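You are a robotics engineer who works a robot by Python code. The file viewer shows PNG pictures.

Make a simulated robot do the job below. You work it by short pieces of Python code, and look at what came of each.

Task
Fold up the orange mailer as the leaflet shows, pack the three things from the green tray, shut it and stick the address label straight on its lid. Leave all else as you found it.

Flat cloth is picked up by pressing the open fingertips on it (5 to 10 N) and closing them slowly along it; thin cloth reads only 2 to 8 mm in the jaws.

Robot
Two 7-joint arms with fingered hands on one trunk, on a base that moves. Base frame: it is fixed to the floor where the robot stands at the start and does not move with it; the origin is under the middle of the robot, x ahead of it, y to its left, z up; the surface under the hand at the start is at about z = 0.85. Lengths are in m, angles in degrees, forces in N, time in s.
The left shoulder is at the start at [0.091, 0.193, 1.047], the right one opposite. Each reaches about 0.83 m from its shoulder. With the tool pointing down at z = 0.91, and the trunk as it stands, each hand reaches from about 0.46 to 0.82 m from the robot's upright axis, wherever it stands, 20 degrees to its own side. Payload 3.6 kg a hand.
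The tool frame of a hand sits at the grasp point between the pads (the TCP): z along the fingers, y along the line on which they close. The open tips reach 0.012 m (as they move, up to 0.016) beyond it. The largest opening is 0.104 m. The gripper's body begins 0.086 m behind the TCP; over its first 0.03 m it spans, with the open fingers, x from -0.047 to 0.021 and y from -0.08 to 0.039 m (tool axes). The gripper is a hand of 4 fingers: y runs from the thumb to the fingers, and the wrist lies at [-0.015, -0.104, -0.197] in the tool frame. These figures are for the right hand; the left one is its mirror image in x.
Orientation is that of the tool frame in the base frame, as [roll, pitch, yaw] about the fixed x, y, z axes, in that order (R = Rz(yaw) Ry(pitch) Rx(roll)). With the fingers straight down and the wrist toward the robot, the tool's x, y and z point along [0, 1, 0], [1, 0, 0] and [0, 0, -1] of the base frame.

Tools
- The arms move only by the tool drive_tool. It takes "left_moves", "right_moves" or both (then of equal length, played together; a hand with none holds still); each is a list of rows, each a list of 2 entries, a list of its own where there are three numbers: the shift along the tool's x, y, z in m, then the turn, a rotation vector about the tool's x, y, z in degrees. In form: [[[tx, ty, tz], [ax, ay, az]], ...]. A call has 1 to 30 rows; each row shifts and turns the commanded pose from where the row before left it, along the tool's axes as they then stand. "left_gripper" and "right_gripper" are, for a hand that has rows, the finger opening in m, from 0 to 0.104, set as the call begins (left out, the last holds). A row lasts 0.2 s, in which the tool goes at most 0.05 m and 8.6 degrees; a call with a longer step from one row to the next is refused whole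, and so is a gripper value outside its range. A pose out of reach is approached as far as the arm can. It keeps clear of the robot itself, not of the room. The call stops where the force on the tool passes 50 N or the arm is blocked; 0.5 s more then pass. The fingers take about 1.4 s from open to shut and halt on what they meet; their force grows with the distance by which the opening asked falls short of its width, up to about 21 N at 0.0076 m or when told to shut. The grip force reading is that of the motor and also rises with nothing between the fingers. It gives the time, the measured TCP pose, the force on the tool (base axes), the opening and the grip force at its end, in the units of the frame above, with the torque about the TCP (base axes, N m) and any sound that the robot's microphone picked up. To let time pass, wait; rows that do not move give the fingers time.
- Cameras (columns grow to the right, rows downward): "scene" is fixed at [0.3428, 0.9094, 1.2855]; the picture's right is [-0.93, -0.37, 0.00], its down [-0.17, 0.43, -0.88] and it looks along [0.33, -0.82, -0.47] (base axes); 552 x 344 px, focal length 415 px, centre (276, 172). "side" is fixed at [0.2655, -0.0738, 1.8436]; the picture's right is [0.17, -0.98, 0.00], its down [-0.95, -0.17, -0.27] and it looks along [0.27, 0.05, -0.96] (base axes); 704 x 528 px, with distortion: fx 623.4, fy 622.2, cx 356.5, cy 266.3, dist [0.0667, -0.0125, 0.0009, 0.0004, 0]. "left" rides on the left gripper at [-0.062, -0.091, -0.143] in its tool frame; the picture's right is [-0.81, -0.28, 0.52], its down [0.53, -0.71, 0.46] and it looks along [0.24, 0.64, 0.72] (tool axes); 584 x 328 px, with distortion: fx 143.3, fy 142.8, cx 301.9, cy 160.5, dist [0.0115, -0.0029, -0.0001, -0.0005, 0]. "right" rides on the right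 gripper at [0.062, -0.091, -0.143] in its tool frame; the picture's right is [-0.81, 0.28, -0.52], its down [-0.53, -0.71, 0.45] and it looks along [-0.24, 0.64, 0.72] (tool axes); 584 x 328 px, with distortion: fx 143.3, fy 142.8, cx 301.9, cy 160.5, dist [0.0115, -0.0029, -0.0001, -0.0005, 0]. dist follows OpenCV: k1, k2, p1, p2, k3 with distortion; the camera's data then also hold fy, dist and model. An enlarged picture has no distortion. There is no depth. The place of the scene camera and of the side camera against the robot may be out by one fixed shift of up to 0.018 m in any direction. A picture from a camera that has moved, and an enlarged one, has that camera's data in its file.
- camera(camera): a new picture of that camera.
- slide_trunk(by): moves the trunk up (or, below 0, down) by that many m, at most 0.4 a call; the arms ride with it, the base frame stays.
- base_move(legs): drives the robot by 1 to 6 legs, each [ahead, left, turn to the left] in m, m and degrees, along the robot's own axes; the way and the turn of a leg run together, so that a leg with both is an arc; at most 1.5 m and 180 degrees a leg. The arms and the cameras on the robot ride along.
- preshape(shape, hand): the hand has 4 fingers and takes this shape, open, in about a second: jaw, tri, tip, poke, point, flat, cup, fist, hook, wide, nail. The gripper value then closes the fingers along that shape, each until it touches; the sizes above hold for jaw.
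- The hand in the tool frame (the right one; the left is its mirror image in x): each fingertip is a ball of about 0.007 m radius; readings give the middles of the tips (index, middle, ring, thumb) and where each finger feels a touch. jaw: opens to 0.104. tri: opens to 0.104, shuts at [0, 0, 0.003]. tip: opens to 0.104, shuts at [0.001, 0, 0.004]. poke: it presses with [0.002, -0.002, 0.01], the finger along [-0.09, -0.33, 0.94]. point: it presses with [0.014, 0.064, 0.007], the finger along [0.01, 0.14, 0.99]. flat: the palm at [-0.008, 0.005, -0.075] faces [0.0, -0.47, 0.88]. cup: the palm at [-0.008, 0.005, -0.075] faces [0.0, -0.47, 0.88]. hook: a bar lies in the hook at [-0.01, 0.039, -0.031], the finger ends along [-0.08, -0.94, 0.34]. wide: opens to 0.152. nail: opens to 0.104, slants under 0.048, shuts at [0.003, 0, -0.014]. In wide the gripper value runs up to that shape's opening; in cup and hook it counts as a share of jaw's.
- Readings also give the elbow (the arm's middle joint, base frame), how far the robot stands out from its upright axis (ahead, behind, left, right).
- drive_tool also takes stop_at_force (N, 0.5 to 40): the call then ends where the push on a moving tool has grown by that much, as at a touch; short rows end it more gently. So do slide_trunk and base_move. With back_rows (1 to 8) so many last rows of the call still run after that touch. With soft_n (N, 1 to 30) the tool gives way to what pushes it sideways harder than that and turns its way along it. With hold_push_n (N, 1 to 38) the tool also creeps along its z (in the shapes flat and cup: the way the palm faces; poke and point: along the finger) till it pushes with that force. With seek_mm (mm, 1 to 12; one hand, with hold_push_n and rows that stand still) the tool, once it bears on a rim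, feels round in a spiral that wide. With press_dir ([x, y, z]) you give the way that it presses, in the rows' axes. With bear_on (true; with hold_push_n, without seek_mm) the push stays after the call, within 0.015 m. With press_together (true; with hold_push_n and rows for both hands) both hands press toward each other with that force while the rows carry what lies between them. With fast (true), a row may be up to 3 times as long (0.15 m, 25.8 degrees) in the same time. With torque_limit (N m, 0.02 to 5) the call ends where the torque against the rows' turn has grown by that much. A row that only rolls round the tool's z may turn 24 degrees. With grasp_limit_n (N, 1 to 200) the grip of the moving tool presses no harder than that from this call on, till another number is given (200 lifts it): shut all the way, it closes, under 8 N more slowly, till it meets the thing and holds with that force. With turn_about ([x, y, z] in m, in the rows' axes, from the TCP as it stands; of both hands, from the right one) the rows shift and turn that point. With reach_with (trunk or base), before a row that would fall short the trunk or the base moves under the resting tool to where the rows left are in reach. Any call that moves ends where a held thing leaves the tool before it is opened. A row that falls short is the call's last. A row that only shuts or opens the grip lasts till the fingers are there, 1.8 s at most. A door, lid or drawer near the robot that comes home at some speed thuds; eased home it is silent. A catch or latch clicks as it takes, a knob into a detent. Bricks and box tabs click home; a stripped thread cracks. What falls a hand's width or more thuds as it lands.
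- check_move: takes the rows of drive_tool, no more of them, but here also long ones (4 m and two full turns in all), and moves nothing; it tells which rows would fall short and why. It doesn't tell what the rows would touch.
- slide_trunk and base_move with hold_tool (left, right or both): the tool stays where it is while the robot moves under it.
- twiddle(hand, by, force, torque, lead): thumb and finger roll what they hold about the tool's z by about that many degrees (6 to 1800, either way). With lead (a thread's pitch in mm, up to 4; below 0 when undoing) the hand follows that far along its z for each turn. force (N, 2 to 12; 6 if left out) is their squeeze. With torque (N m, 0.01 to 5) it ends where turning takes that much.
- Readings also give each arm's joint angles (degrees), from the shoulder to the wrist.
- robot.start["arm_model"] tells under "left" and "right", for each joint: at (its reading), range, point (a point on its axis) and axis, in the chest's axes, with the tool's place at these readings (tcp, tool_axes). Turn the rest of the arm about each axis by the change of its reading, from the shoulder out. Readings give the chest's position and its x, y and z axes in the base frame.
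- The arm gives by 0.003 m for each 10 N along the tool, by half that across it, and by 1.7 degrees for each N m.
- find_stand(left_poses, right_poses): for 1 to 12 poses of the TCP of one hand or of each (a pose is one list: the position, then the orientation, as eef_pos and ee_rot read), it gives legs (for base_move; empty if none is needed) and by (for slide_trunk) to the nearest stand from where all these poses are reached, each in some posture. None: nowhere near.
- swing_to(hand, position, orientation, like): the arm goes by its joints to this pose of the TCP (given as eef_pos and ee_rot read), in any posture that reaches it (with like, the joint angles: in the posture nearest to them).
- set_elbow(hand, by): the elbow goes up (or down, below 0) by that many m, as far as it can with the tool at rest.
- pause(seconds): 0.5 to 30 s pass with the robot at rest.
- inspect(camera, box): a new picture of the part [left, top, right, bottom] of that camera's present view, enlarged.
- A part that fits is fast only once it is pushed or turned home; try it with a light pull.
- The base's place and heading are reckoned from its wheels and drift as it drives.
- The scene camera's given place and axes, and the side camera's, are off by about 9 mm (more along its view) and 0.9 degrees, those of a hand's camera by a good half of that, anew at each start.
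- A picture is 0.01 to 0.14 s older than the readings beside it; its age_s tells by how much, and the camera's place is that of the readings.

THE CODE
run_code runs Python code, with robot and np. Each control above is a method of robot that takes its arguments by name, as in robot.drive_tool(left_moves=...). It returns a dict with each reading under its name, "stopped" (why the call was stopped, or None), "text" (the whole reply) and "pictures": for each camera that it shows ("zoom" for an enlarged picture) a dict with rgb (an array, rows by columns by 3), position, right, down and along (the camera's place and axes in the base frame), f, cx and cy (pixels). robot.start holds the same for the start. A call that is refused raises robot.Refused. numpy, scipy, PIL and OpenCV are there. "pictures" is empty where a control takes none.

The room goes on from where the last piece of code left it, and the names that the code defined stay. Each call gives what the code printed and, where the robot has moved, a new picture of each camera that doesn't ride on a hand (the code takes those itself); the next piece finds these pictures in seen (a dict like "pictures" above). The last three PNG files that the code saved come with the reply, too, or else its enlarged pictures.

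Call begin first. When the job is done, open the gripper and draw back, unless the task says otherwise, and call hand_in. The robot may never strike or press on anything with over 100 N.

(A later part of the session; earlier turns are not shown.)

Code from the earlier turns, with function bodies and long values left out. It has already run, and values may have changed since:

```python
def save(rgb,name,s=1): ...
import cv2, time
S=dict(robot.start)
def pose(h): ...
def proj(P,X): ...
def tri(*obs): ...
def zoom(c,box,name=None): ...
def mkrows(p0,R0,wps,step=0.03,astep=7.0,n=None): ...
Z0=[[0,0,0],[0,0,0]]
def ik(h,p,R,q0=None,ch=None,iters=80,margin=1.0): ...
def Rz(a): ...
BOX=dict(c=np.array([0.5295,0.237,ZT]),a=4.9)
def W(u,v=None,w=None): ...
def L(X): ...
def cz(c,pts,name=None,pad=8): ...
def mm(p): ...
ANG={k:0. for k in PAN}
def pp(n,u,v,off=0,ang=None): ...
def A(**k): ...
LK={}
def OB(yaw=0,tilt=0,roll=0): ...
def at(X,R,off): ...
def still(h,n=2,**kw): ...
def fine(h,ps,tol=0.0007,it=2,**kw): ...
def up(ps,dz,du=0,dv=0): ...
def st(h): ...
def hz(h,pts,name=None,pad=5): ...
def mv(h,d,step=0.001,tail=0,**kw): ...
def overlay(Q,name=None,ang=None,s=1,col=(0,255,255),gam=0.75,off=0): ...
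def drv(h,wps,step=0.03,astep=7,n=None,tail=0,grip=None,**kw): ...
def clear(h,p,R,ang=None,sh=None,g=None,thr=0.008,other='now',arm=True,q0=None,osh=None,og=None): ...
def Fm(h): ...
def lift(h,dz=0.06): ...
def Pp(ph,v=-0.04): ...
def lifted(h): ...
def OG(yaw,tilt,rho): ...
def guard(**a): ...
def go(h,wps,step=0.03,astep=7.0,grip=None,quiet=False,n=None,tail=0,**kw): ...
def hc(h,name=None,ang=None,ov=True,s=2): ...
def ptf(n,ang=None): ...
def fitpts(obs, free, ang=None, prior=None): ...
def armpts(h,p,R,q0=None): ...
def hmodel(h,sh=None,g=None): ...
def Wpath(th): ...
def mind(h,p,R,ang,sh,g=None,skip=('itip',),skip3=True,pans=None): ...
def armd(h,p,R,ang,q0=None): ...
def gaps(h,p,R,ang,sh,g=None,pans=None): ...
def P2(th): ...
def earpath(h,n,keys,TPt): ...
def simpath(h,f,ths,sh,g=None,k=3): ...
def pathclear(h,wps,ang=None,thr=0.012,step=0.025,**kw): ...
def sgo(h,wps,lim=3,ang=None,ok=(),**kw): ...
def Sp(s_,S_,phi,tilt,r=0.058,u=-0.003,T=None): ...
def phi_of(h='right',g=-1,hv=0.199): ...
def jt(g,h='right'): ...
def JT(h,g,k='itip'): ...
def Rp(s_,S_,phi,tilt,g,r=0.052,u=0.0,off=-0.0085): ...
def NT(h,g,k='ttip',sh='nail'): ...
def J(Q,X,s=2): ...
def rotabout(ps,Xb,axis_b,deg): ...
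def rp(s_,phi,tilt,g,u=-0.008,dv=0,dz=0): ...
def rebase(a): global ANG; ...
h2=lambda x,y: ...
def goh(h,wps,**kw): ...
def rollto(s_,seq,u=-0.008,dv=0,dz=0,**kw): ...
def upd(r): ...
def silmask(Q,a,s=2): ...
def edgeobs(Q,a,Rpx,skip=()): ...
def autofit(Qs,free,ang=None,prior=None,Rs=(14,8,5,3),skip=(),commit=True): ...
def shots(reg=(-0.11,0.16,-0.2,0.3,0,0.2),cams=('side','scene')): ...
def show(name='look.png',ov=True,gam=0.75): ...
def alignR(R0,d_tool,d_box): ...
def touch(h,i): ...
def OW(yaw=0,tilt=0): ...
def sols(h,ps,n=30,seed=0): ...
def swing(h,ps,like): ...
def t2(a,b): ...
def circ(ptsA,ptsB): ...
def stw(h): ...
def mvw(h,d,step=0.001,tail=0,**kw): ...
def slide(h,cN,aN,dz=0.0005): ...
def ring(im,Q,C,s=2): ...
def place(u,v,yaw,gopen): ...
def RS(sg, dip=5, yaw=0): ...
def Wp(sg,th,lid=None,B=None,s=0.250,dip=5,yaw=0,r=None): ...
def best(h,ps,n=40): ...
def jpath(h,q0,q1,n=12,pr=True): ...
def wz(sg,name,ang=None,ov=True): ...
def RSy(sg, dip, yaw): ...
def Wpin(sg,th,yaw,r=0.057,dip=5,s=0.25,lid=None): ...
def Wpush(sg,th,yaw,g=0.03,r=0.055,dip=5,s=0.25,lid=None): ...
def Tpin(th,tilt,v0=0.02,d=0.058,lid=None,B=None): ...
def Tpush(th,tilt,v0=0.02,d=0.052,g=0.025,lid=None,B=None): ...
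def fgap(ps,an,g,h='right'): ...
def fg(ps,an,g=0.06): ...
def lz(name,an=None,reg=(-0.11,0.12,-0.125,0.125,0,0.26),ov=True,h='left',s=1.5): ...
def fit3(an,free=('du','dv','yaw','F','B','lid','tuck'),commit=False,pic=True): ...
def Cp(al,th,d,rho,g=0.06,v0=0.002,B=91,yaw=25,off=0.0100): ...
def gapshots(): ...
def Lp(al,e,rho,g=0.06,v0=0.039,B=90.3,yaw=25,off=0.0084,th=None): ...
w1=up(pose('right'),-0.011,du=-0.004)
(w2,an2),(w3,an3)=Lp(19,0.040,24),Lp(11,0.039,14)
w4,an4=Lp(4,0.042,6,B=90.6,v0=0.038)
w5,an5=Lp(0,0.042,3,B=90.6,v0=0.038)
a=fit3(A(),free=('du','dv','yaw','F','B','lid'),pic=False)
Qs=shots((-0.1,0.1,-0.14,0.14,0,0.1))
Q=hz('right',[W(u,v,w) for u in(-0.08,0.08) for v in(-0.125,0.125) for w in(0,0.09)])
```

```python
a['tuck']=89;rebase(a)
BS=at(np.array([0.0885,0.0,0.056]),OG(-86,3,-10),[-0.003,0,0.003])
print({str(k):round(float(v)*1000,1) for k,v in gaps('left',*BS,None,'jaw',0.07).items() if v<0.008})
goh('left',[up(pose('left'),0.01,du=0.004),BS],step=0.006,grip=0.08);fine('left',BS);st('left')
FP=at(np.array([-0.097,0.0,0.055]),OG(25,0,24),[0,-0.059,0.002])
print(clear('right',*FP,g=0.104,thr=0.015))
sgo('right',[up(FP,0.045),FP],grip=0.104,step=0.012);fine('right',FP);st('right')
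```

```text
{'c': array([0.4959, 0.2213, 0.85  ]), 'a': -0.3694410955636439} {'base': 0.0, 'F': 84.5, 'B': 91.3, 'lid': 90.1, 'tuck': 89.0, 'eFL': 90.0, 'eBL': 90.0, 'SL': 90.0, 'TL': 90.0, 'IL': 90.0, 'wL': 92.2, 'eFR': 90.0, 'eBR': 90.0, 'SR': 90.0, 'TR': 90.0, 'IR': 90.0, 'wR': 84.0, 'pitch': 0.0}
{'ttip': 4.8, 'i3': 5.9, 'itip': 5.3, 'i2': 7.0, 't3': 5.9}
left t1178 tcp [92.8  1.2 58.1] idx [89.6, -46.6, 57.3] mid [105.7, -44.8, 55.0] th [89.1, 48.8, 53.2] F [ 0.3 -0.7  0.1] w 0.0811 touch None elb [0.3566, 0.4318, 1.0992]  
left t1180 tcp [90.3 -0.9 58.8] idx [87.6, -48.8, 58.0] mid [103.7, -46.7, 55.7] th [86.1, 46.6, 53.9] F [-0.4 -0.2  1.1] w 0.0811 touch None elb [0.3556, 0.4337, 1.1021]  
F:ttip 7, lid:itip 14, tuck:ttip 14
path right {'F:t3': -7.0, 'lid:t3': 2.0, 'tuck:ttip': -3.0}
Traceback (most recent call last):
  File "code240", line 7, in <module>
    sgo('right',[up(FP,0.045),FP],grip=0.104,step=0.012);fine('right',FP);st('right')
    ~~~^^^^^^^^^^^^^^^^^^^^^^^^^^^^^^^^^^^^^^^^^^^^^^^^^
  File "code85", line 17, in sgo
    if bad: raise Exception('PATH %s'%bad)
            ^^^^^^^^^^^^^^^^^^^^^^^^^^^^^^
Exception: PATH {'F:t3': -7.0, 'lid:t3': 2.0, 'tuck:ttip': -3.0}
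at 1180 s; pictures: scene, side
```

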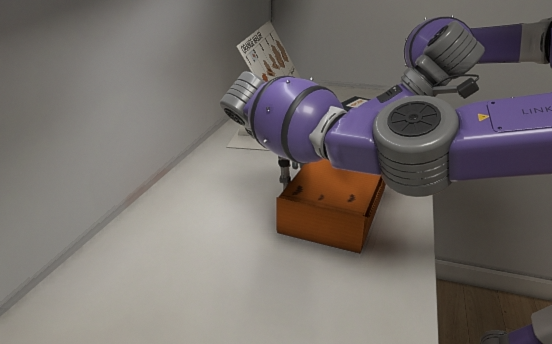

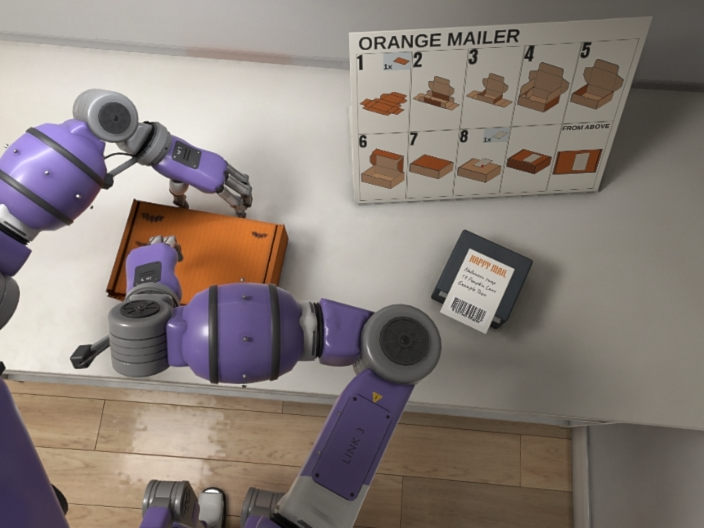

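```python
still('right',4,right_gripper=0.104)
sgo('right',[up(FP,0.05),FP],step=0.012);fine('right',FP);st('right')
r=mv('right',[0.020,0,0],step=0.001,stop_at_force=8);st('left')
r=upd(robot.pause(seconds=0.5));print(S.get('right_mean force'),S.get('left_mean force'))
Qs=shots((-0.1,0.1,-0.14,0.14,0,0.1))
overlay(Qs[0],'a.png',col=None);overlay(Qs[1],'b.png',col=None,s=1.5)
```

```text
path right {'F:ttip': 4.0, 'tuck:ttip': 11.0}
right t1188 tcp [-49.1  25.5  79.4] idx [-1.8, 55.1, 97.3] mid [5.6, 40.3, 99.6] th [-97.1, 0.6, 57.0] F [-0.5  0.4 -0.5] w 0.0974 touch None elb [0.3713, -0.084, 1.0851]  
right t1189 tcp [-49.6  25.4  78.5] idx [-2.0, 54.6, 96.4] mid [5.3, 39.7, 98.7] th [-97.9, 0.9, 56.1] F [-0.5 -0.2  0.8] w 0.0974 touch None elb [0.3691, -0.0843, 1.0825]  
right t1194 tcp [-31.3  22.9  78. ] idx [16.4, 52.2, 95.5] mid [23.7, 37.3, 97.9] th [-80.0, -0.4, 55.5] F [-3.6 -0.7 -0.3] w 0.0954 touch [None, None, None, [-0.0004, -0.0529, 0.0041]] elb [0.371, -0.0936, 1.0874]  
left t1194 tcp [92.7  1.3 57.5] idx [90.0, -46.6, 56.7] mid [106.1, -44.5, 54.4] th [89.3, 48.4, 52.6] F [ 2.1  0.5 -1.2] w 0.0788 touch [[-0.0118, 0.0465, 0.0052], None, None, [-0.0047, -0.048, 0.0033]] elb [0.3565, 0.4321, 1.0996]  
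[-2.56, 0.17, 0.29] [3.37, 0.08, 0.19]
at 1195 s; pictures: scene, side, a.png, b.png
```

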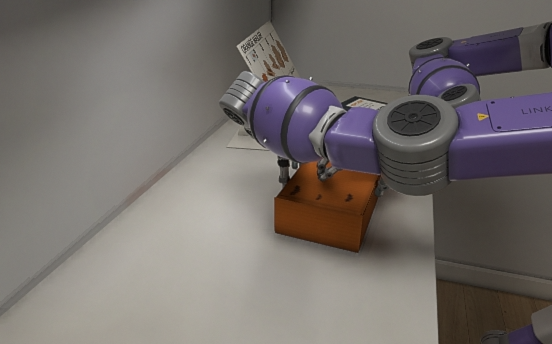

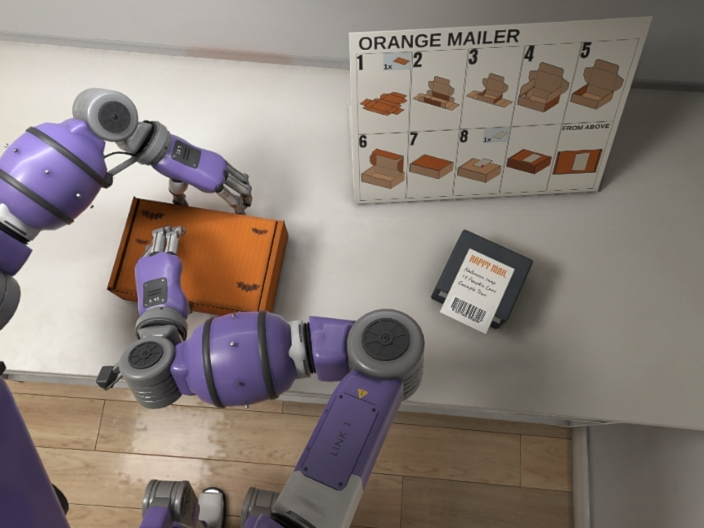

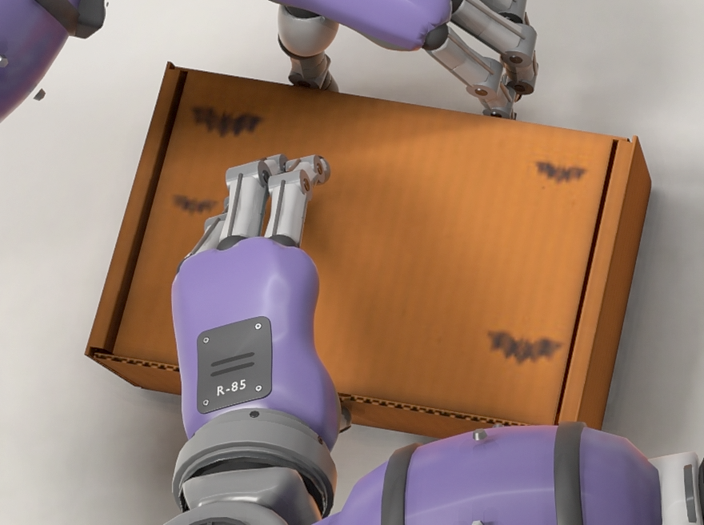

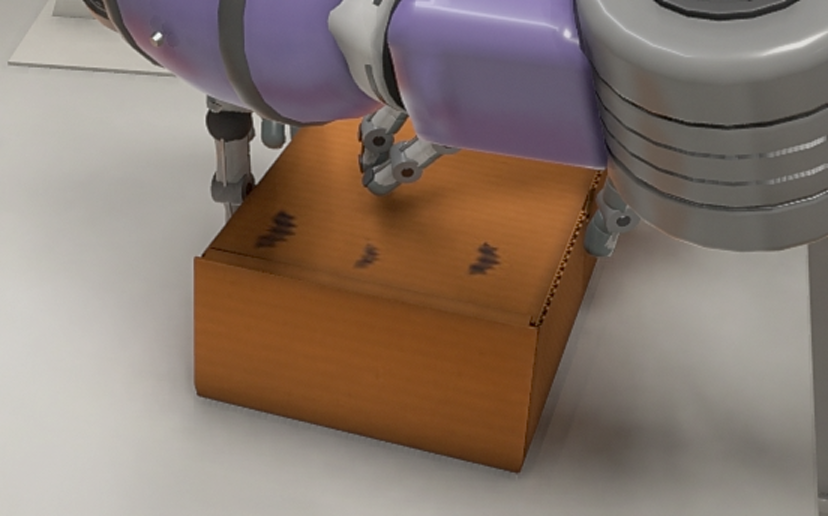

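```python
r=upd(robot.drive_tool(right_moves=mkrows(*pose('right'),[up(pose('right'),0,du=-0.014)],0.002)+[Z0]))
if r['stopped']: print(r['stopped'])
goh('right',[up(pose('right'),0.01,du=-0.008)],step=0.004)
goh('right',[up(pose('right'),0.07)],step=0.02)
goh('left',[up(pose('left'),0.005,du=0.012)],step=0.004)
goh('left',[(W(0.10,0.01,0.14),OG(-80,5,-5))],step=0.02)
sgo('left',[(W(0.03,0.17,0.19),OB(-50)),(W(-0.09,0.30,0.22),OB(-35))],grip=0.02)
sgo('right',[(W(-0.06,-0.13,0.21),OB(25,10))],grip=0.04)
upd(robot.pause(seconds=3))
Qs=shots((-0.1,0.1,-0.14,0.14,0,0.1))
a=autofit(Qs,['du','dv','yaw','F','B','lid'],ang=A(F=89,B=90.5,lid=90.5,du=0.003),commit=False)
overlay(Qs[0],'a.png',col=None);overlay(Qs[1],'b.png',col=None,s=1.5)
```

```text
right t1200 tcp [-51.6  24.6  89.1] idx [-4.1, 54.0, 106.9] mid [3.2, 39.1, 109.3] th [-101.3, -1.5, 66.1] F [0.5 0.  0.1] w 0.0997 touch None elb [0.3716, -0.085, 1.0876]  
right t1201 tcp [-50.5  23.8 110.1] idx [-3.0, 53.2, 127.9] mid [4.3, 38.3, 130.3] th [-100.2, -2.3, 87.1] F [-0.7 -0.1  0.1] w 0.0997 touch None elb [0.3772, -0.0842, 1.0976] stopped in row 3 (left hand): the held thing left the tool; the commanded pose is now the  
right t1202 tcp [-54.   25.  157.5] idx [-6.5, 54.5, 175.1] mid [0.9, 39.7, 177.5] th [-103.8, -1.1, 134.7] F [-0.2 -0.   1. ] w 0.0997 touch None elb [0.3816, -0.078, 1.1269]  
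left t1203 tcp [104.2   1.9  62.7] idx [101.4, -44.7, 61.4] mid [117.4, -44.4, 58.5] th [99.7, 48.7, 57.8] F [-0.6 -0.5 -0.4] w 0.0801 touch None elb [0.3594, 0.4113, 1.1133]  
left t1204 tcp [100.7   7.1 140.4] idx [102.6, -39.5, 140.0] mid [118.7, -37.7, 138.6] th [92.2, 53.2, 134.0] F [ 0.5 -0.6 -0.2] w 0.0801 touch None elb [0.3532, 0.4732, 1.1283]  
path left {}
left t1208 tcp [-93.  303.  222.8] idx [-82.5, 288.2, 219.0] mid [-73.2, 302.6, 219.2] th [-107.1, 313.0, 219.5] F [-0.7 -0.8 -0.3] w 0.0187 touch None elb [0.0683, 0.6977, 1.1812]  
path right {'IK': 0}
Traceback (most recent call last):
  File "code242", line 8, in <module>
    sgo('right',[(W(-0.06,-0.13,0.21),OB(25,10))],grip=0.04)
    ~~~^^^^^^^^^^^^^^^^^^^^^^^^^^^^^^^^^^^^^^^^^^^^^^^^^^^^^
  File "code85", line 17, in sgo
    if bad: raise Exception('PATH %s'%bad)
            ^^^^^^^^^^^^^^^^^^^^^^^^^^^^^^
Exception: PATH {'IK': 0}
at 1208 s; pictures: scene, side
```

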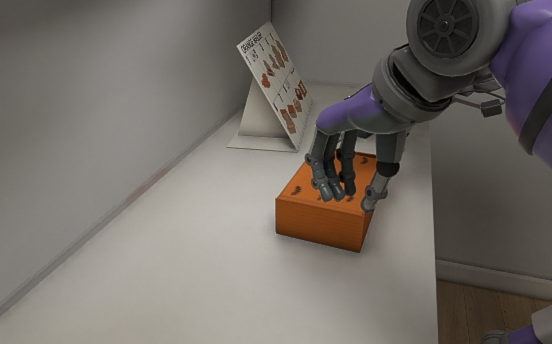

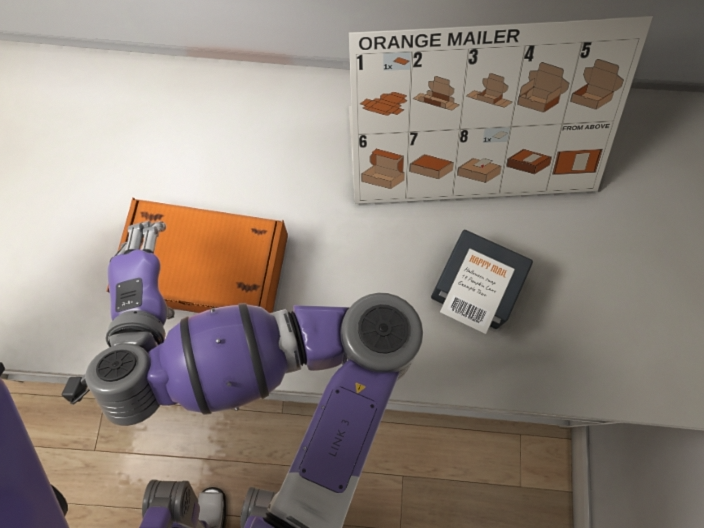

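```python
wl=[(W(-0.19,0.31,0.17),OB(-10,-10))]
print(ik('left',*wl[0])[:2]);sgo('left',wl)
wr=[(W(0.0,-0.06,0.20),OB(25,5)),(W(0.0,-0.19,0.21),OB(10,0))]
print(ik('right',*wr[1])[:2]);sgo('right',wr,grip=0.04)
upd(robot.pause(seconds=3))
Qs=shots((-0.1,0.1,-0.14,0.14,0,0.1))
a=autofit(Qs,['du','dv','yaw','F','B','lid'],ang=A(F=89,B=90.5,lid=90.5,du=0.003),commit=False)
overlay(Qs[0],'a.png',col=None);overlay(Qs[1],'b.png',col=None,s=1.5)
```

```text
(array([ 96.9779, 105.2239, -58.88  , 139.843 ,  91.5111, -68.1583,  23.602 ]), np.float64(5.267847332169524e-06))
path left {}
left t1209 tcp [-188.5  309.5  167.5] idx [-173.8, 300.5, 160.8] mid [-171.4, 317.5, 160.8] th [-205.8, 312.7, 167.4] F [ 0.6 -0.1 -0.5] w 0.0187 touch None elb [-0.0131, 0.6874, 1.2057]  
(array([111.3308,  62.0865, -65.687 , 127.1212,  67.6678, -86.8117,  56.4421]), np.float64(0.00016528473148058509))
path right {}
right t1211 tcp [  -0.8 -190.4  212.1] idx [25.1, -180.1, 207.4] mid [27.0, -197.1, 207.2] th [-28.3, -195.3, 208.5] F [-1.   0.1 -0.1] w 0.0394 touch None elb [0.2733, -0.2495, 1.1712]  
fit {'du': 0.0039, 'dv': -0.0011, 'yaw': 1.3, 'F': 89.3, 'B': 90.9, 'lid': 86.6} n 311 med 0.15
at 1214 s; pictures: scene, side, a.png, b.png
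```

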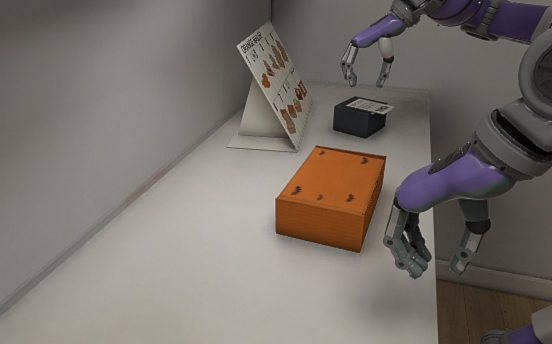

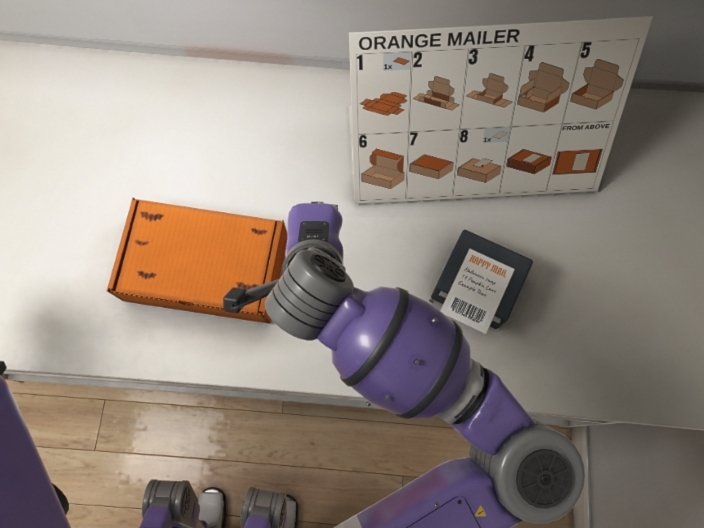

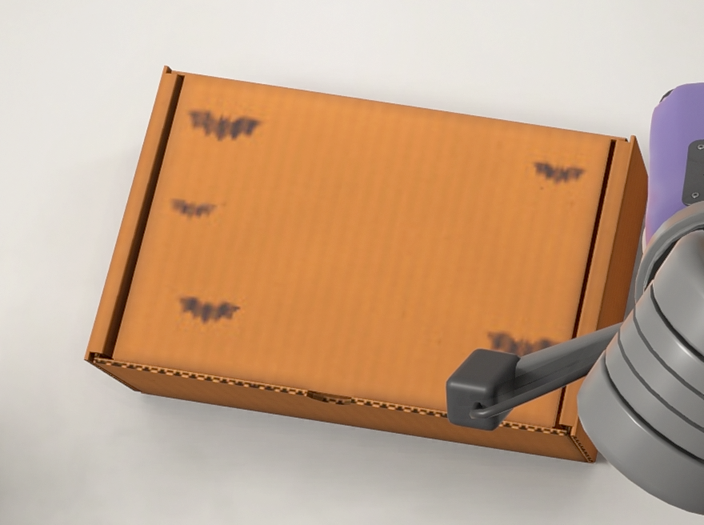

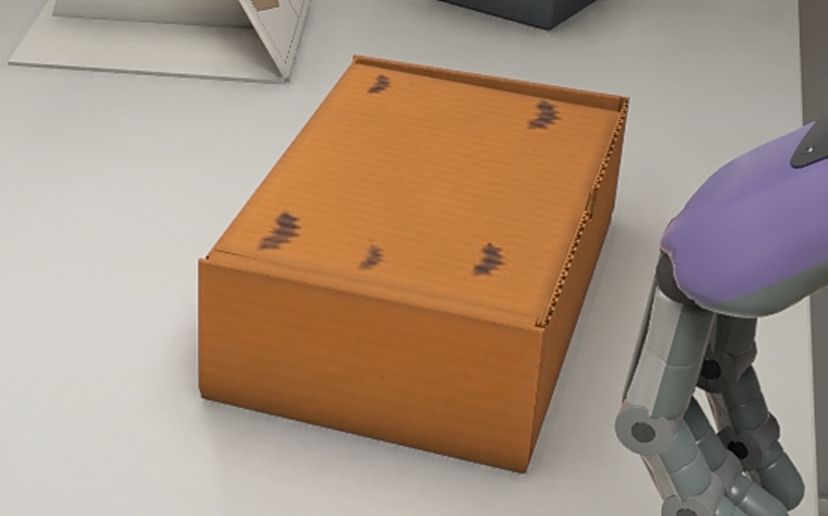

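```python
a['lid']=90.5;rebase(a)
pts=[np.array([x,y,z]) for x in(0.44,0.62) for y in(-0.30,-0.14) for z in(0.85,0.93)]
LS=cz('side',pts,pad=0);LC=cz('scene',pts,pad=0)
save(LS['rgb'],'a.png',1.5);save(LC['rgb'],'b.png',2)
Z=zoom('side',[452,120,612,200]);save(Z['rgb'],'c.png',1.7)
```

```text
{'c': array([0.4997, 0.2219, 0.85  ]), 'a': 0.9115553959370141} {'base': 0.0, 'F': 89.3, 'B': 90.9, 'lid': 90.5, 'tuck': 89.0, 'eFL': 90.0, 'eBL': 90.0, 'SL': 90.0, 'TL': 90.0, 'IL': 90.0, 'wL': 92.2, 'eFR': 90.0, 'eBR': 90.0, 'SR': 90.0, 'TR': 90.0, 'IR': 90.0, 'wR': 84.0, 'pitch': 0.0}
at 1214 s; pictures: a.png, b.png, c.png
```

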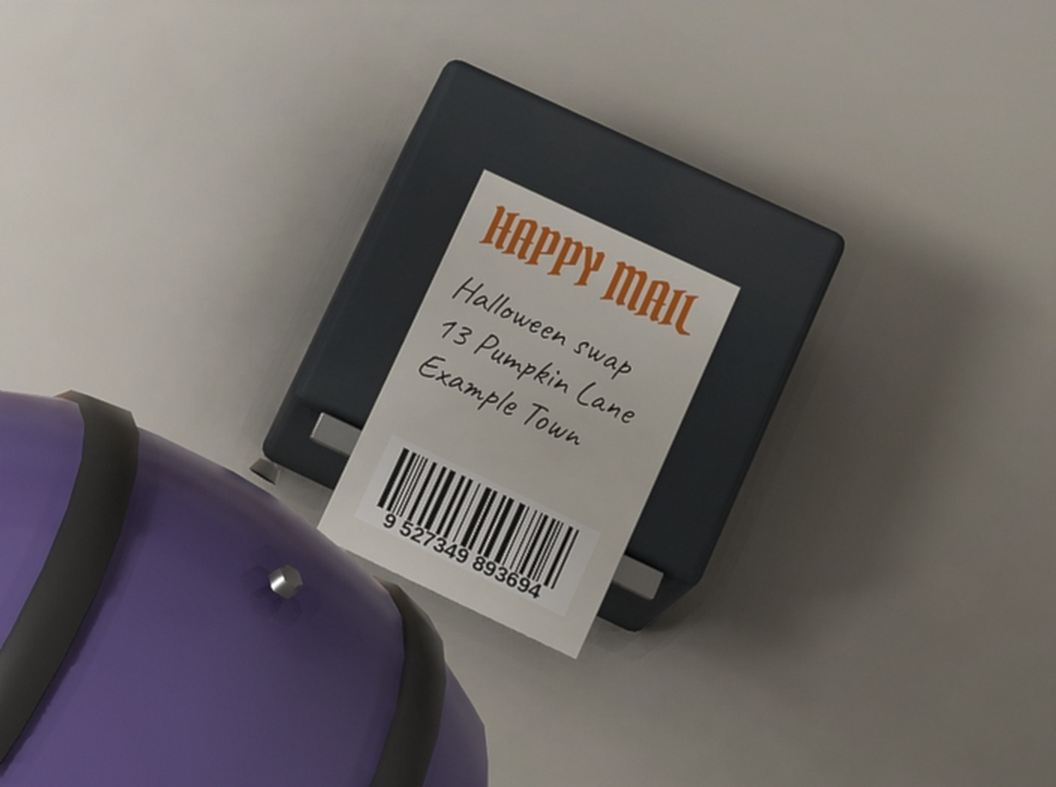

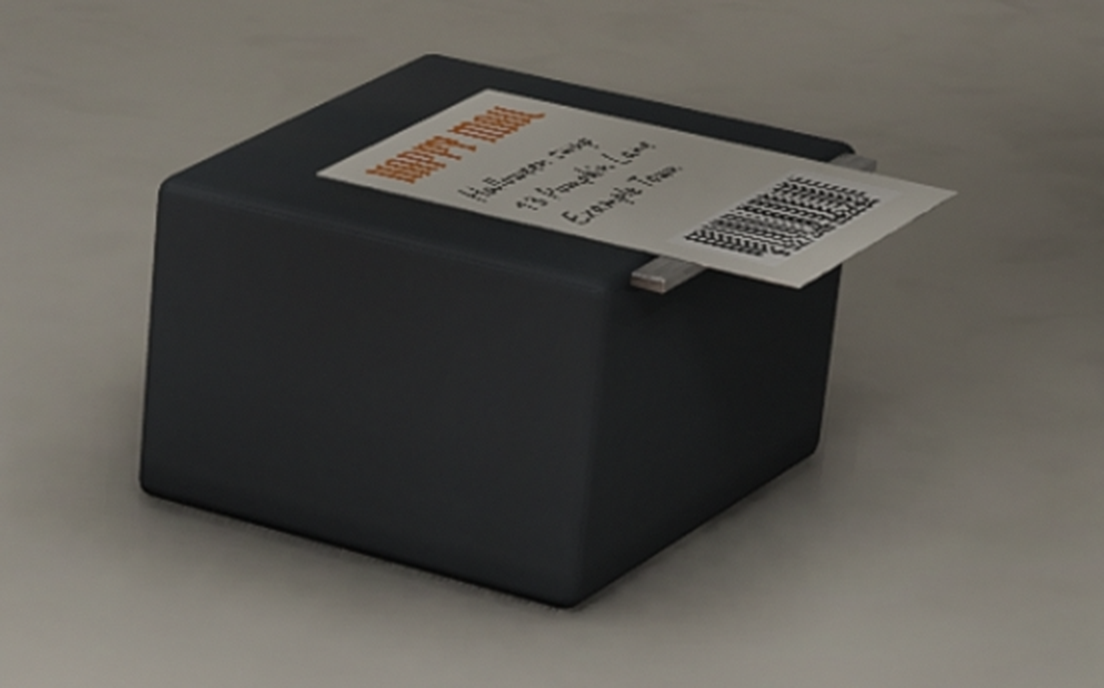

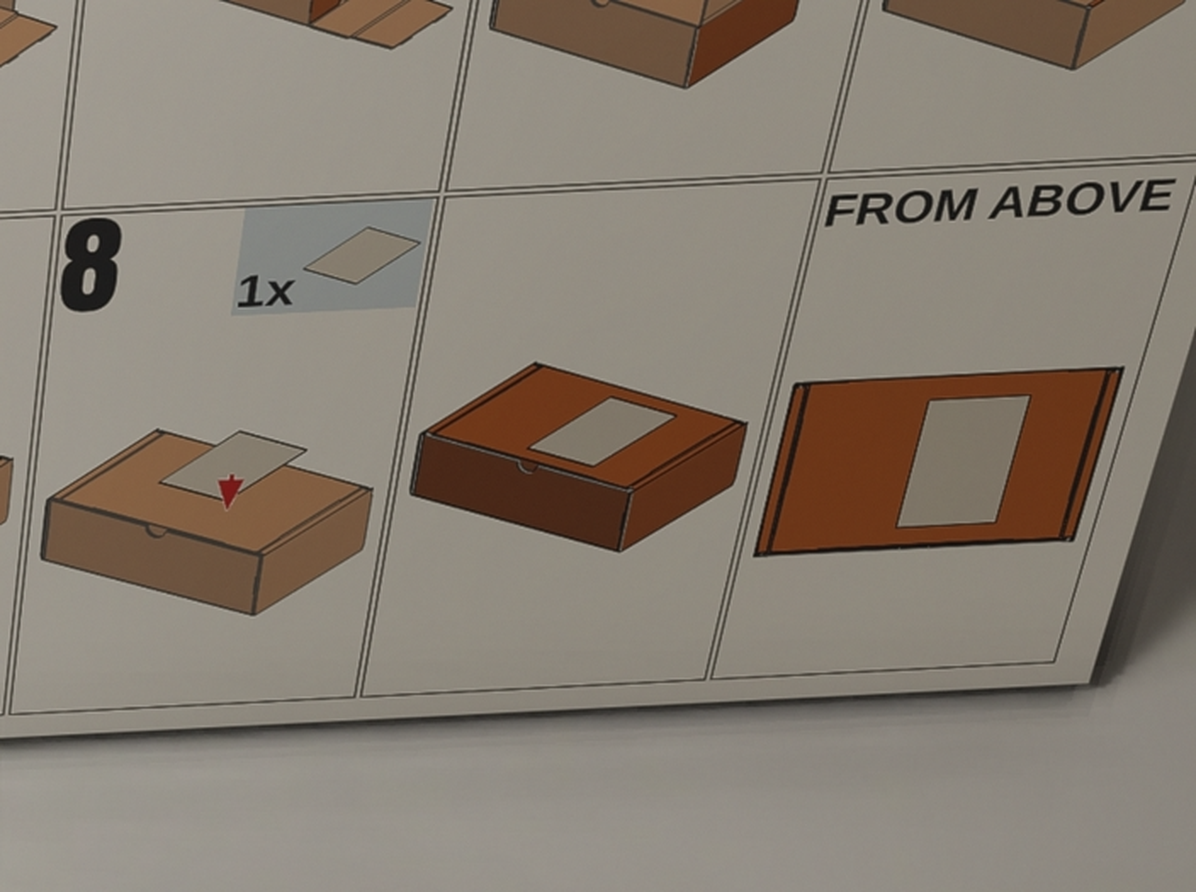

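```python
def px(x,y,s): return ((x+0.5)/s-0.5,(y+0.5)/s-0.5)
obs={'farL':((484,169),(316,176)),'farR':((740,288),(487,89)),'nearR':((576,658),(958,191)),'nearL':((313,532),(802,289))}
LB={}
for k,(s1,s2) in obs.items():
    X,e=tri((LS,*px(*s1,1.5)),(LC,*px(*s2,2)));LB[k]=X;print(k,X,np.round(np.array(e)*1000,1))
for a_,b_ in(('farL','farR'),('nearL','nearR'),('nearL','farL'),('nearR','farR')):
    d=LB[b_]-LB[a_];print(a_,b_,round(np.linalg.norm(d)*1000,1),round(np.degrees(np.arctan2(d[1],d[0])),2))
X,e=tri((LS,*px(309,440,1.5)),(LC,*px(665,280,2)));print('bar nearL',X,e)
X,e=tri((LS,*px(653,600,1.5)),(LC,*px(876,159,2)));print('bar nearR',X,e)
X,e=tri((LS,*px(262,458,1.5)),(LC,*px(572,606,2)));print('disp foot nearL',X,e)
H=cv2.getPerspectiveTransform(np.float32([(796,383),(1122,368),(1073,540),(755,555)]),np.float32([(78,122),(78,-122),(-78,-122),(-78,122)]))
q=cv2.perspectiveTransform(np.float32([[(931,401),(1029,396),(996,521),(897,527)]]),H)[0];print(q,q.mean(0))
```

```text
farL [ 0.5829 -0.196   0.9248] [0.1 0.1]
farR [ 0.5612 -0.2683  0.9254] [0.1 0.1]
nearR [ 0.4524 -0.236   0.9259] [0.4 0.4]
nearL [ 0.4737 -0.1635  0.9253] [0.8 0.8]
farL farR 75.5 -106.76
nearL nearR 75.7 -106.41
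nearL farL 113.9 -16.58
nearR farR 113.5 -16.52
bar nearL [ 0.4998 -0.159   0.9247] [0.00038020529604572726, 0.0003802052960456849]
bar nearR [ 0.472  -0.2545  0.9246] [0.00010979082081402777, 0.00010979082081394466]
disp foot nearL [ 0.5107 -0.1531  0.8522] [0.0001451481850180779, 0.00014514818501806172]
[[ 56.2513  16.3482]
 [ 56.6795 -57.1877]
 [-56.7485 -58.0183]
 [-58.0069  17.4483]] [ -0.4562 -20.3524]
at 1214 s; pictures: none, as the robot has not moved
```

```python
def RH(psi,tau,flip=True):
    c,s=np.cos(np.radians(tau)),np.sin(np.radians(tau))
    z=np.array([c,0,-s]);y=np.array([-s,0,-c])*(1 if flip else -1)
    return Rz(psi)@np.c_[np.cross(y,z),y,z]
LPSI=-16.55;LN=(LB['nearL']+LB['nearR'])/2;LN[2]=0.9253
ld=Rz(LPSI)@np.array([1.,0,0])
def pick(tau,flip=True,dep=0.010):
    R=RH(LPSI,tau,flip);return (LN+dep*ld-R@np.array([-0.003,0,0.0035]),R)
def place(tau,flip=True,dep=0.010,h=0.0):
    R=RH(BOX['a'],tau,flip);far=W(0.0568,-0.0203,0.077+h)
    return (far-R[:,2]*(0.1137-dep)-R@np.array([-0.003,0,0.0035]),R)
for fl,t0 in((True,0),(False,20)):
    print('flip',fl);print(' pick',best('right',pick(t0,fl)));print(' place',best('right',place(16,fl)))
    print(clear('right',*pick(t0,fl),g=0.025,arm=False),'|',clear('right',*place(16,fl),g=0.001,arm=False))
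print(S['right_joint angles'])
```

```text
flip True
 pick {'A-': (8, [112, 96, -120, 136, 3, -57, -82], [0.1, -0.31, 1.16]), 'C-': (8, [3, 34, 22, 136, 15, -68, -148], [0.02, -0.19, 0.93])}
 place {'B-': (13, [110, 21, -98, 131, 44, -101, -69], [0.39, -0.06, 1.13]), 'B+': (6, [98, 21, -87, 131, -143, 109, 102], [0.37, -0.07, 1.08])}
disp:m3 -7 | F:m2 2, lid:m2 4, tuck:m2 6
flip False
 pick {'A-': (26, [-4, 71, -18, 118, -76, -75, 131], [0.07, -0.29, 1.07]), 'C-': (8, [19, -15, 47, 118, 102, -29, -98], [0.05, 0.05, 0.87]), 'A+': (26, [-5, 69, -16, 118, 103, 74, -50], [0.06, -0.29, 1.06]), 'C+': (26, [4, 4, 30, 118, -8, 9, 24], [-0.01, -0.04, 0.88])}
 place {'B-': (26, [40, 23, -69, 118, -89, -74, 85], [0.16, -0.09, 0.89]), 'B+': (26, [13, 4, -40, 118, 67, 39, -87], [0.02, -0.01, 0.87])}
table:wrist 32, disp:ttip 1 | 
[111.6, 61.9, -65.2, 127.0, 67.9, -87.1, 56.3]
at 1214 s; pictures: none, as the robot has not moved
```

```python
PK0=pick(0,True,0.012)
def back(ps,d,dz=0): return (ps[0]-d*ld+np.array([0,0,dz]),ps[1])
like=[112,96,-120,136,3,-57,-82]
for d,dz in((0,0),(0.028,0),(0.028,0.05),(0,0.1)):
    q,e,P=ik('right',*back(PK0,d,dz),like);print(d,dz,np.round(q),round(e,4),np.round(P[3],2),np.round(P[5],2))
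PP=(np.array([0.50,-0.12,1.05]),RH(-12,20))
qb,e,P=ik('right',*PP,[112,75,-100,125,30,-70,-80]);print(np.round(qb),e)
jpath('right',S['right_joint angles'],qb,n=8)
```

```text
0 0 [ 112.   95. -120.  135.    3.  -57.  -82.] 0.0 [ 0.1  -0.31  1.16] [ 0.29 -0.13  1.03]
0.028 0 [ 111.   98. -122.  140.   -1.  -59.  -81.] 0.0 [ 0.08 -0.31  1.16] [ 0.26 -0.13  1.03]
0.028 0.05 [ 116.  104. -114.  143.   13.  -58.  -93.] 0.0108 [ 0.06 -0.31  1.16] [ 0.27 -0.13  1.08]
0 0.1 [ 120.  103. -104.  143.   29.  -63. -103.] 0.0003 [ 0.06 -0.31  1.17] [ 0.29 -0.13  1.13]
[ 128.   82.  -91.  135.   66.  -83. -110.] 6.590126571000254e-05
0.00 [  -9. -192.  213.] el [ 0.27 -0.25  1.17] wr [ 0.39 -0.    1.26] 
0.12 [ -13. -222.  205.] el [ 0.26 -0.26  1.17] wr [ 0.39 -0.01  1.25] 
0.25 [ -15. -251.  202.] el [ 0.25 -0.27  1.18] wr [ 0.39 -0.02  1.25] 
0.38 [ -14. -278.  201.] el [ 0.24 -0.27  1.18] wr [ 0.38 -0.03  1.24] 
0.50 [ -12. -301.  202.] el [ 0.23 -0.28  1.19] wr [ 0.38 -0.04  1.24] 
0.62 [  -9. -319.  204.] el [ 0.22 -0.28  1.19] wr [ 0.37 -0.05  1.23] 
0.75 [  -6. -332.  205.] el [ 0.2  -0.29  1.19] wr [ 0.37 -0.06  1.23] 
0.88 [  -4. -339.  204.] el [ 0.19 -0.3   1.19] wr [ 0.36 -0.07  1.22] 
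1.00 [  -5. -342.  200.] el [ 0.18 -0.3   1.19] wr [ 0.36 -0.07  1.22]
at 1214 s; pictures: none, as the robot has not moved
```

```python
r=upd(robot.slide_trunk(by=0.06));print(S['chest position'],S['chest axes'],S['robot x, y, heading'],r['stopped']);st('left');st('right')
for d,dz in((0,0),(0.028,0),(0.028,0.05),(0,0.1)):
    q,e,P=ik('right',*back(PK0,d,dz),like);print(d,dz,np.round(q),round(e,4),np.round(P[3],2),np.round(P[5],2))
for ps in(place(16),up(place(16),0.04),up(place(16),0.0,du=-0.04)):
    q,e,P=ik('right',*ps,[110,21,-98,131,44,-101,-69]);print(np.round(q),round(e,4),np.round(P[3],2),np.round(P[5],2))
qb,e,P=ik('right',*PP,[112,75,-100,125,30,-70,-80]);print(np.round(qb),e)
jpath('right',S['right_joint angles'],qb,n=6)
```

```text
[0.0325, 0.1894, 1.2491] [[0.9334, 0.0681, -0.3523], [-0.0728, 0.9973, -0.0001], [0.3513, 0.0257, 0.9359]] [0.0003, 0.1884, 4.3] None
left t1216 tcp [-185.7  311.9  227.8] idx [-171.3, 302.6, 221.0] mid [-168.4, 319.5, 221.0] th [-202.9, 315.5, 227.8] F [0.1 0.9 0.5] w 0.0187 touch None elb [-0.0126, 0.6841, 1.3122]  
right t1216 tcp [  -7.5 -190.4  270.7] idx [18.7, -180.7, 265.9] mid [20.2, -197.6, 265.7] th [-35.1, -194.7, 267.2] F [ 0.5 -1.3  0. ] w 0.0394 touch None elb [0.2784, -0.2203, 1.1716]  
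0 0 [ 104.   83. -131.  124.   -8.  -57.  -66.] 0.0 [ 0.14 -0.3   1.22] [ 0.29 -0.13  1.03]
0.028 0 [ 103.   86. -133.  129.  -12.  -60.  -65.] 0.0 [ 0.13 -0.31  1.22] [ 0.26 -0.13  1.03]
0.028 0.05 [ 107.   93. -127.  136.   -2.  -59.  -78.] 0.0001 [ 0.09 -0.31  1.22] [ 0.26 -0.13  1.08]
0 0.1 [ 112.   96. -118.  136.   13.  -58.  -90.] 0.0 [ 0.08 -0.31  1.23] [ 0.29 -0.13  1.13]
[ 100.   20. -107.  123.   35.  -92.  -68.] 0.0 [ 0.37 -0.06  1.18] [0.29 0.21 1.11]
[ 104.   21. -103.  126.   41.  -95.  -69.] 0.0001 [ 0.37 -0.06  1.2 ] [0.29 0.21 1.15]
[  99.   18. -108.  129.   34.  -99.  -62.] 0.0 [ 0.37 -0.05  1.17] [0.25 0.21 1.11]
[ 116.   79. -101.  131.   55.  -74. -106.] 1.3060607301715379e-06
0.00 [  -7. -191.  271.] el [ 0.28 -0.22  1.17] wr [ 0.39 -0.    1.32] 
0.17 [  -7. -222.  257.] el [ 0.27 -0.24  1.19] wr [ 0.39 -0.    1.3 ] 
0.33 [  -4. -256.  247.] el [ 0.25 -0.25  1.21] wr [ 0.39 -0.01  1.29] 
0.50 [   1. -288.  240.] el [ 0.24 -0.26  1.22] wr [ 0.38 -0.02  1.27] 
0.67 [   3. -314.  231.] el [ 0.22 -0.28  1.23] wr [ 0.38 -0.04  1.25] 
0.83 [   2. -332.  219.] el [ 0.2  -0.29  1.24] wr [ 0.37 -0.05  1.23] 
1.00 [  -5. -342.  200.] el [ 0.17 -0.3   1.24] wr [ 0.36 -0.07  1.22]
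at 1215 s; pictures: scene, side
```

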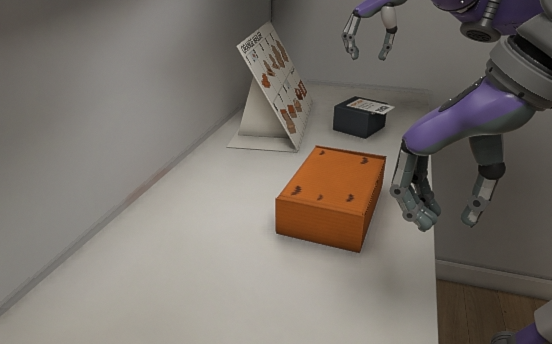

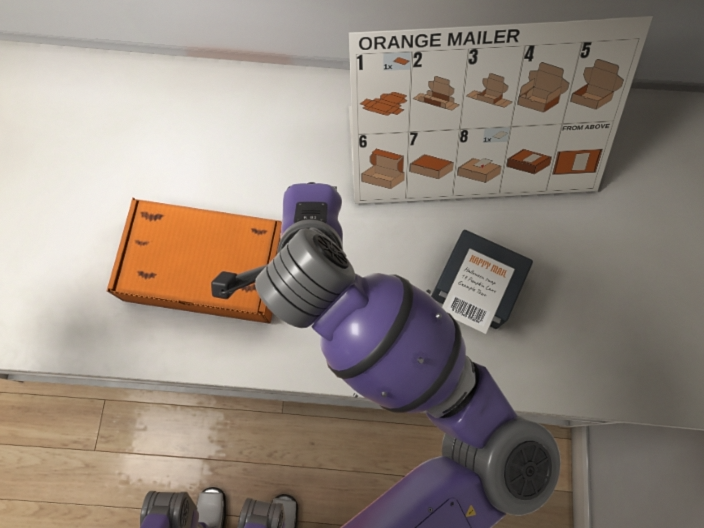

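```python
still('right',2,right_gripper=0.024)
r=swing('right',PP,qb)
wr=[(back(PK0,0.03,0.07)[0],RH(LPSI,8)),back(PK0,0.033,0.02),back(PK0,0.03,0.0)]
pathclear('right',wr)
go('right',wr,step=0.015,astep=5);fine('right',wr[-1]);stw('right');print(S['right_joint angles'],wr[-1][0])
LS=cz('side',pts,pad=20);LC=cz('scene',pts+[np.array([0.38,-0.18,0.93])],pad=0)
save(LS['rgb'],'a.png');save(LC['rgb'],'b.png',2)
Q=hc('right','c.png',ov=False)
for k in LB: print(k,proj(Q,LB[k])*2)
```

```text
right t1220 tcp [  -5.7 -341.5  200. ] idx [-9.8, -347.3, 181.3] mid [-6.1, -330.1, 180.8] th [3.0, -343.4, 216.8] F [ 0.5 -0.  -0.4] w 0.0242 touch None elb [0.1713, -0.2969, 1.2385]  
[111.4, 79.5, -96.0, 131.2, 55.0, -74.8, -106.5]
path right {'disp:itip': 12.0}
right t1223 tcp [ -63.6 -418.1   75.1] idx [-61.7, -425.5, 56.6] mid [-56.5, -408.6, 56.2] th [-61.2, -418.8, 93.9] F [-0.1  0.   0.2] w 0.0242 touch None elb [0.1245, -0.3064, 1.2105]  
right tcp [ 0.4401 -0.1952  0.9265] tips [[0.442, -0.2025, 0.908], [0.4469, -0.1856, 0.9075], [0.4469, -0.1693, 0.9067], [0.4426, -0.1959, 0.9453]] F [-0.4, 0.4, -0.5] w 0.0242 g 0.2 None
[87.0, 86.9, -116.3, 129.3, -12.3, -59.5, -66.3] [ 0.4416 -0.1965  0.9253]
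farL [[567.4108 449.258 ]]
farR [[494.1815 413.5682]]
nearR [[542.1611 371.0081]]
nearL [[642.8813 426.6777]]
at 1225 s; pictures: scene, side, a.png, b.png, c.png
```

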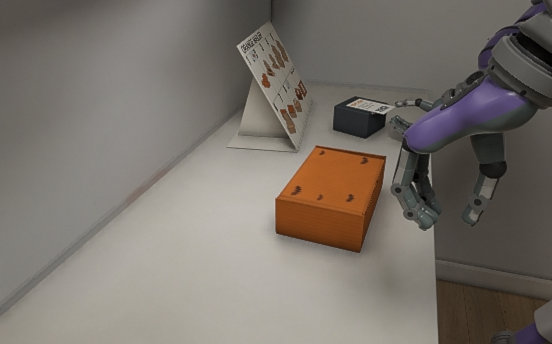

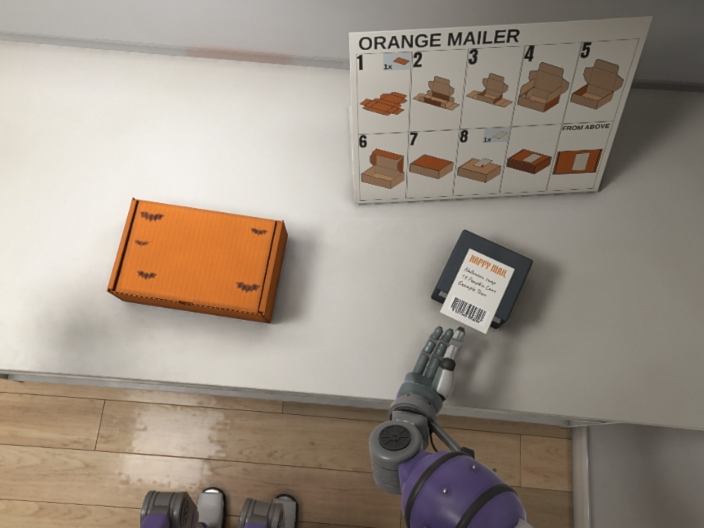

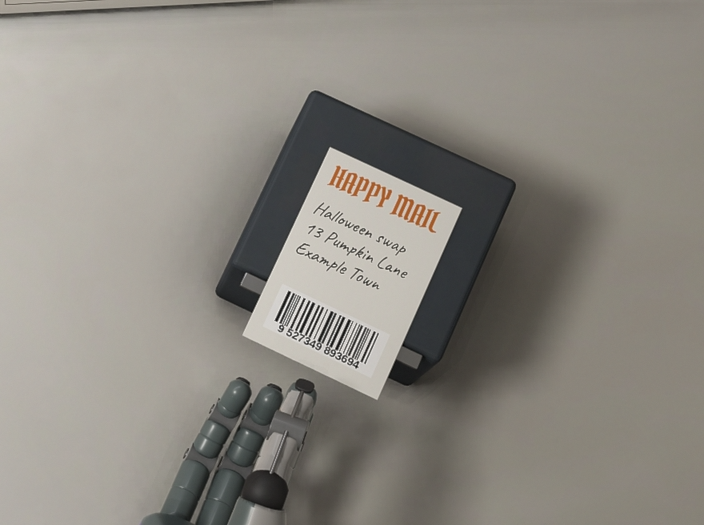

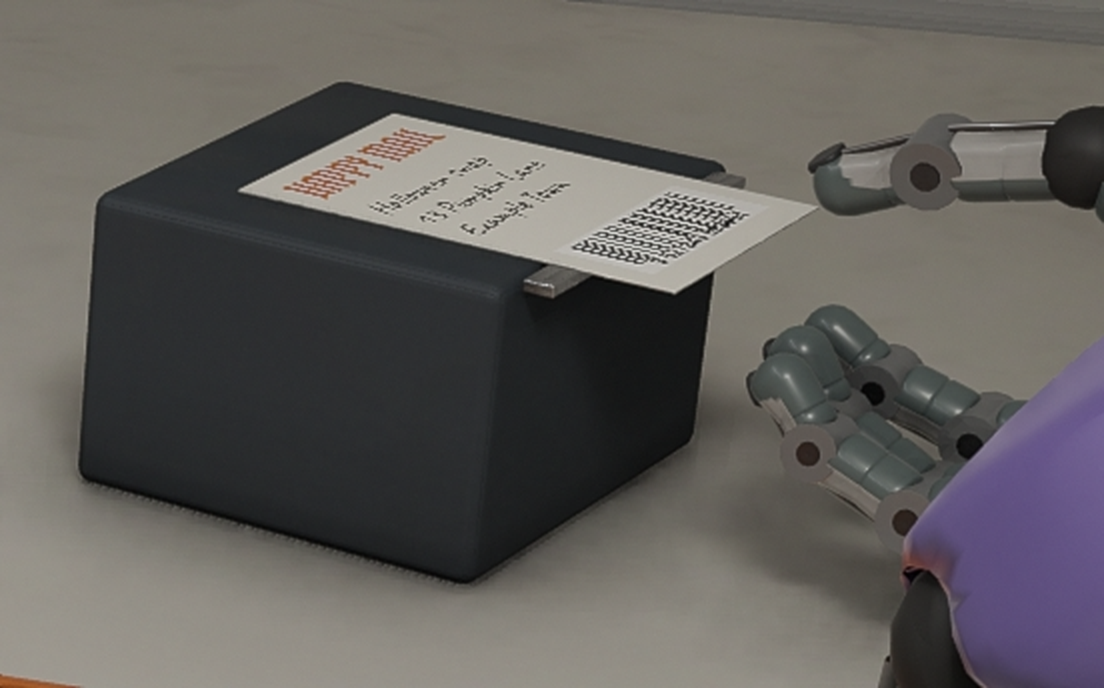

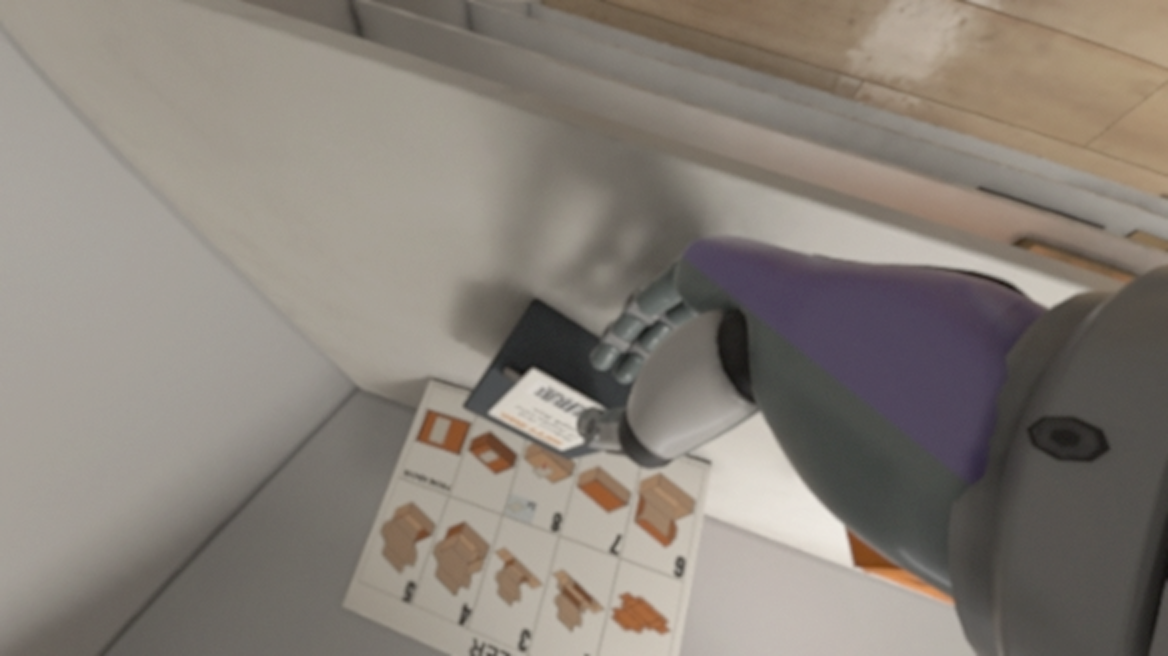

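```python
r=upd(robot.pause(seconds=0.5))
p,R=pose('right');tips=[p+R@np.array(t) for t in S['right_fingertips']]
reg=[np.array([x,y,z]) for x in(0.425,0.5) for y in(-0.24,-0.16) for z in(0.895,0.955)]
for c,nm,s in(('side','a.png',1.5),('scene','b.png',2)):
    Q=cz(c,reg,pad=0);im=overlay(Q,s=s,col=None,gam=0.6)
    for t in tips:
        x,y=(proj(Q,t)[0]+0.5)*s-0.5;rr=0.007*Q['f']*s/np.linalg.norm(t-Q['position']);cv2.circle(im,(int(x),int(y)),int(rr),(0,255,255),1)
    for k in LB:
        x,y=(proj(Q,LB[k])[0]+0.5)*s-0.5;cv2.circle(im,(int(x),int(y)),3,(255,0,0),1)
    save(im,nm)
```

```text
at 1225 s; pictures: scene, side, a.png, b.png
```

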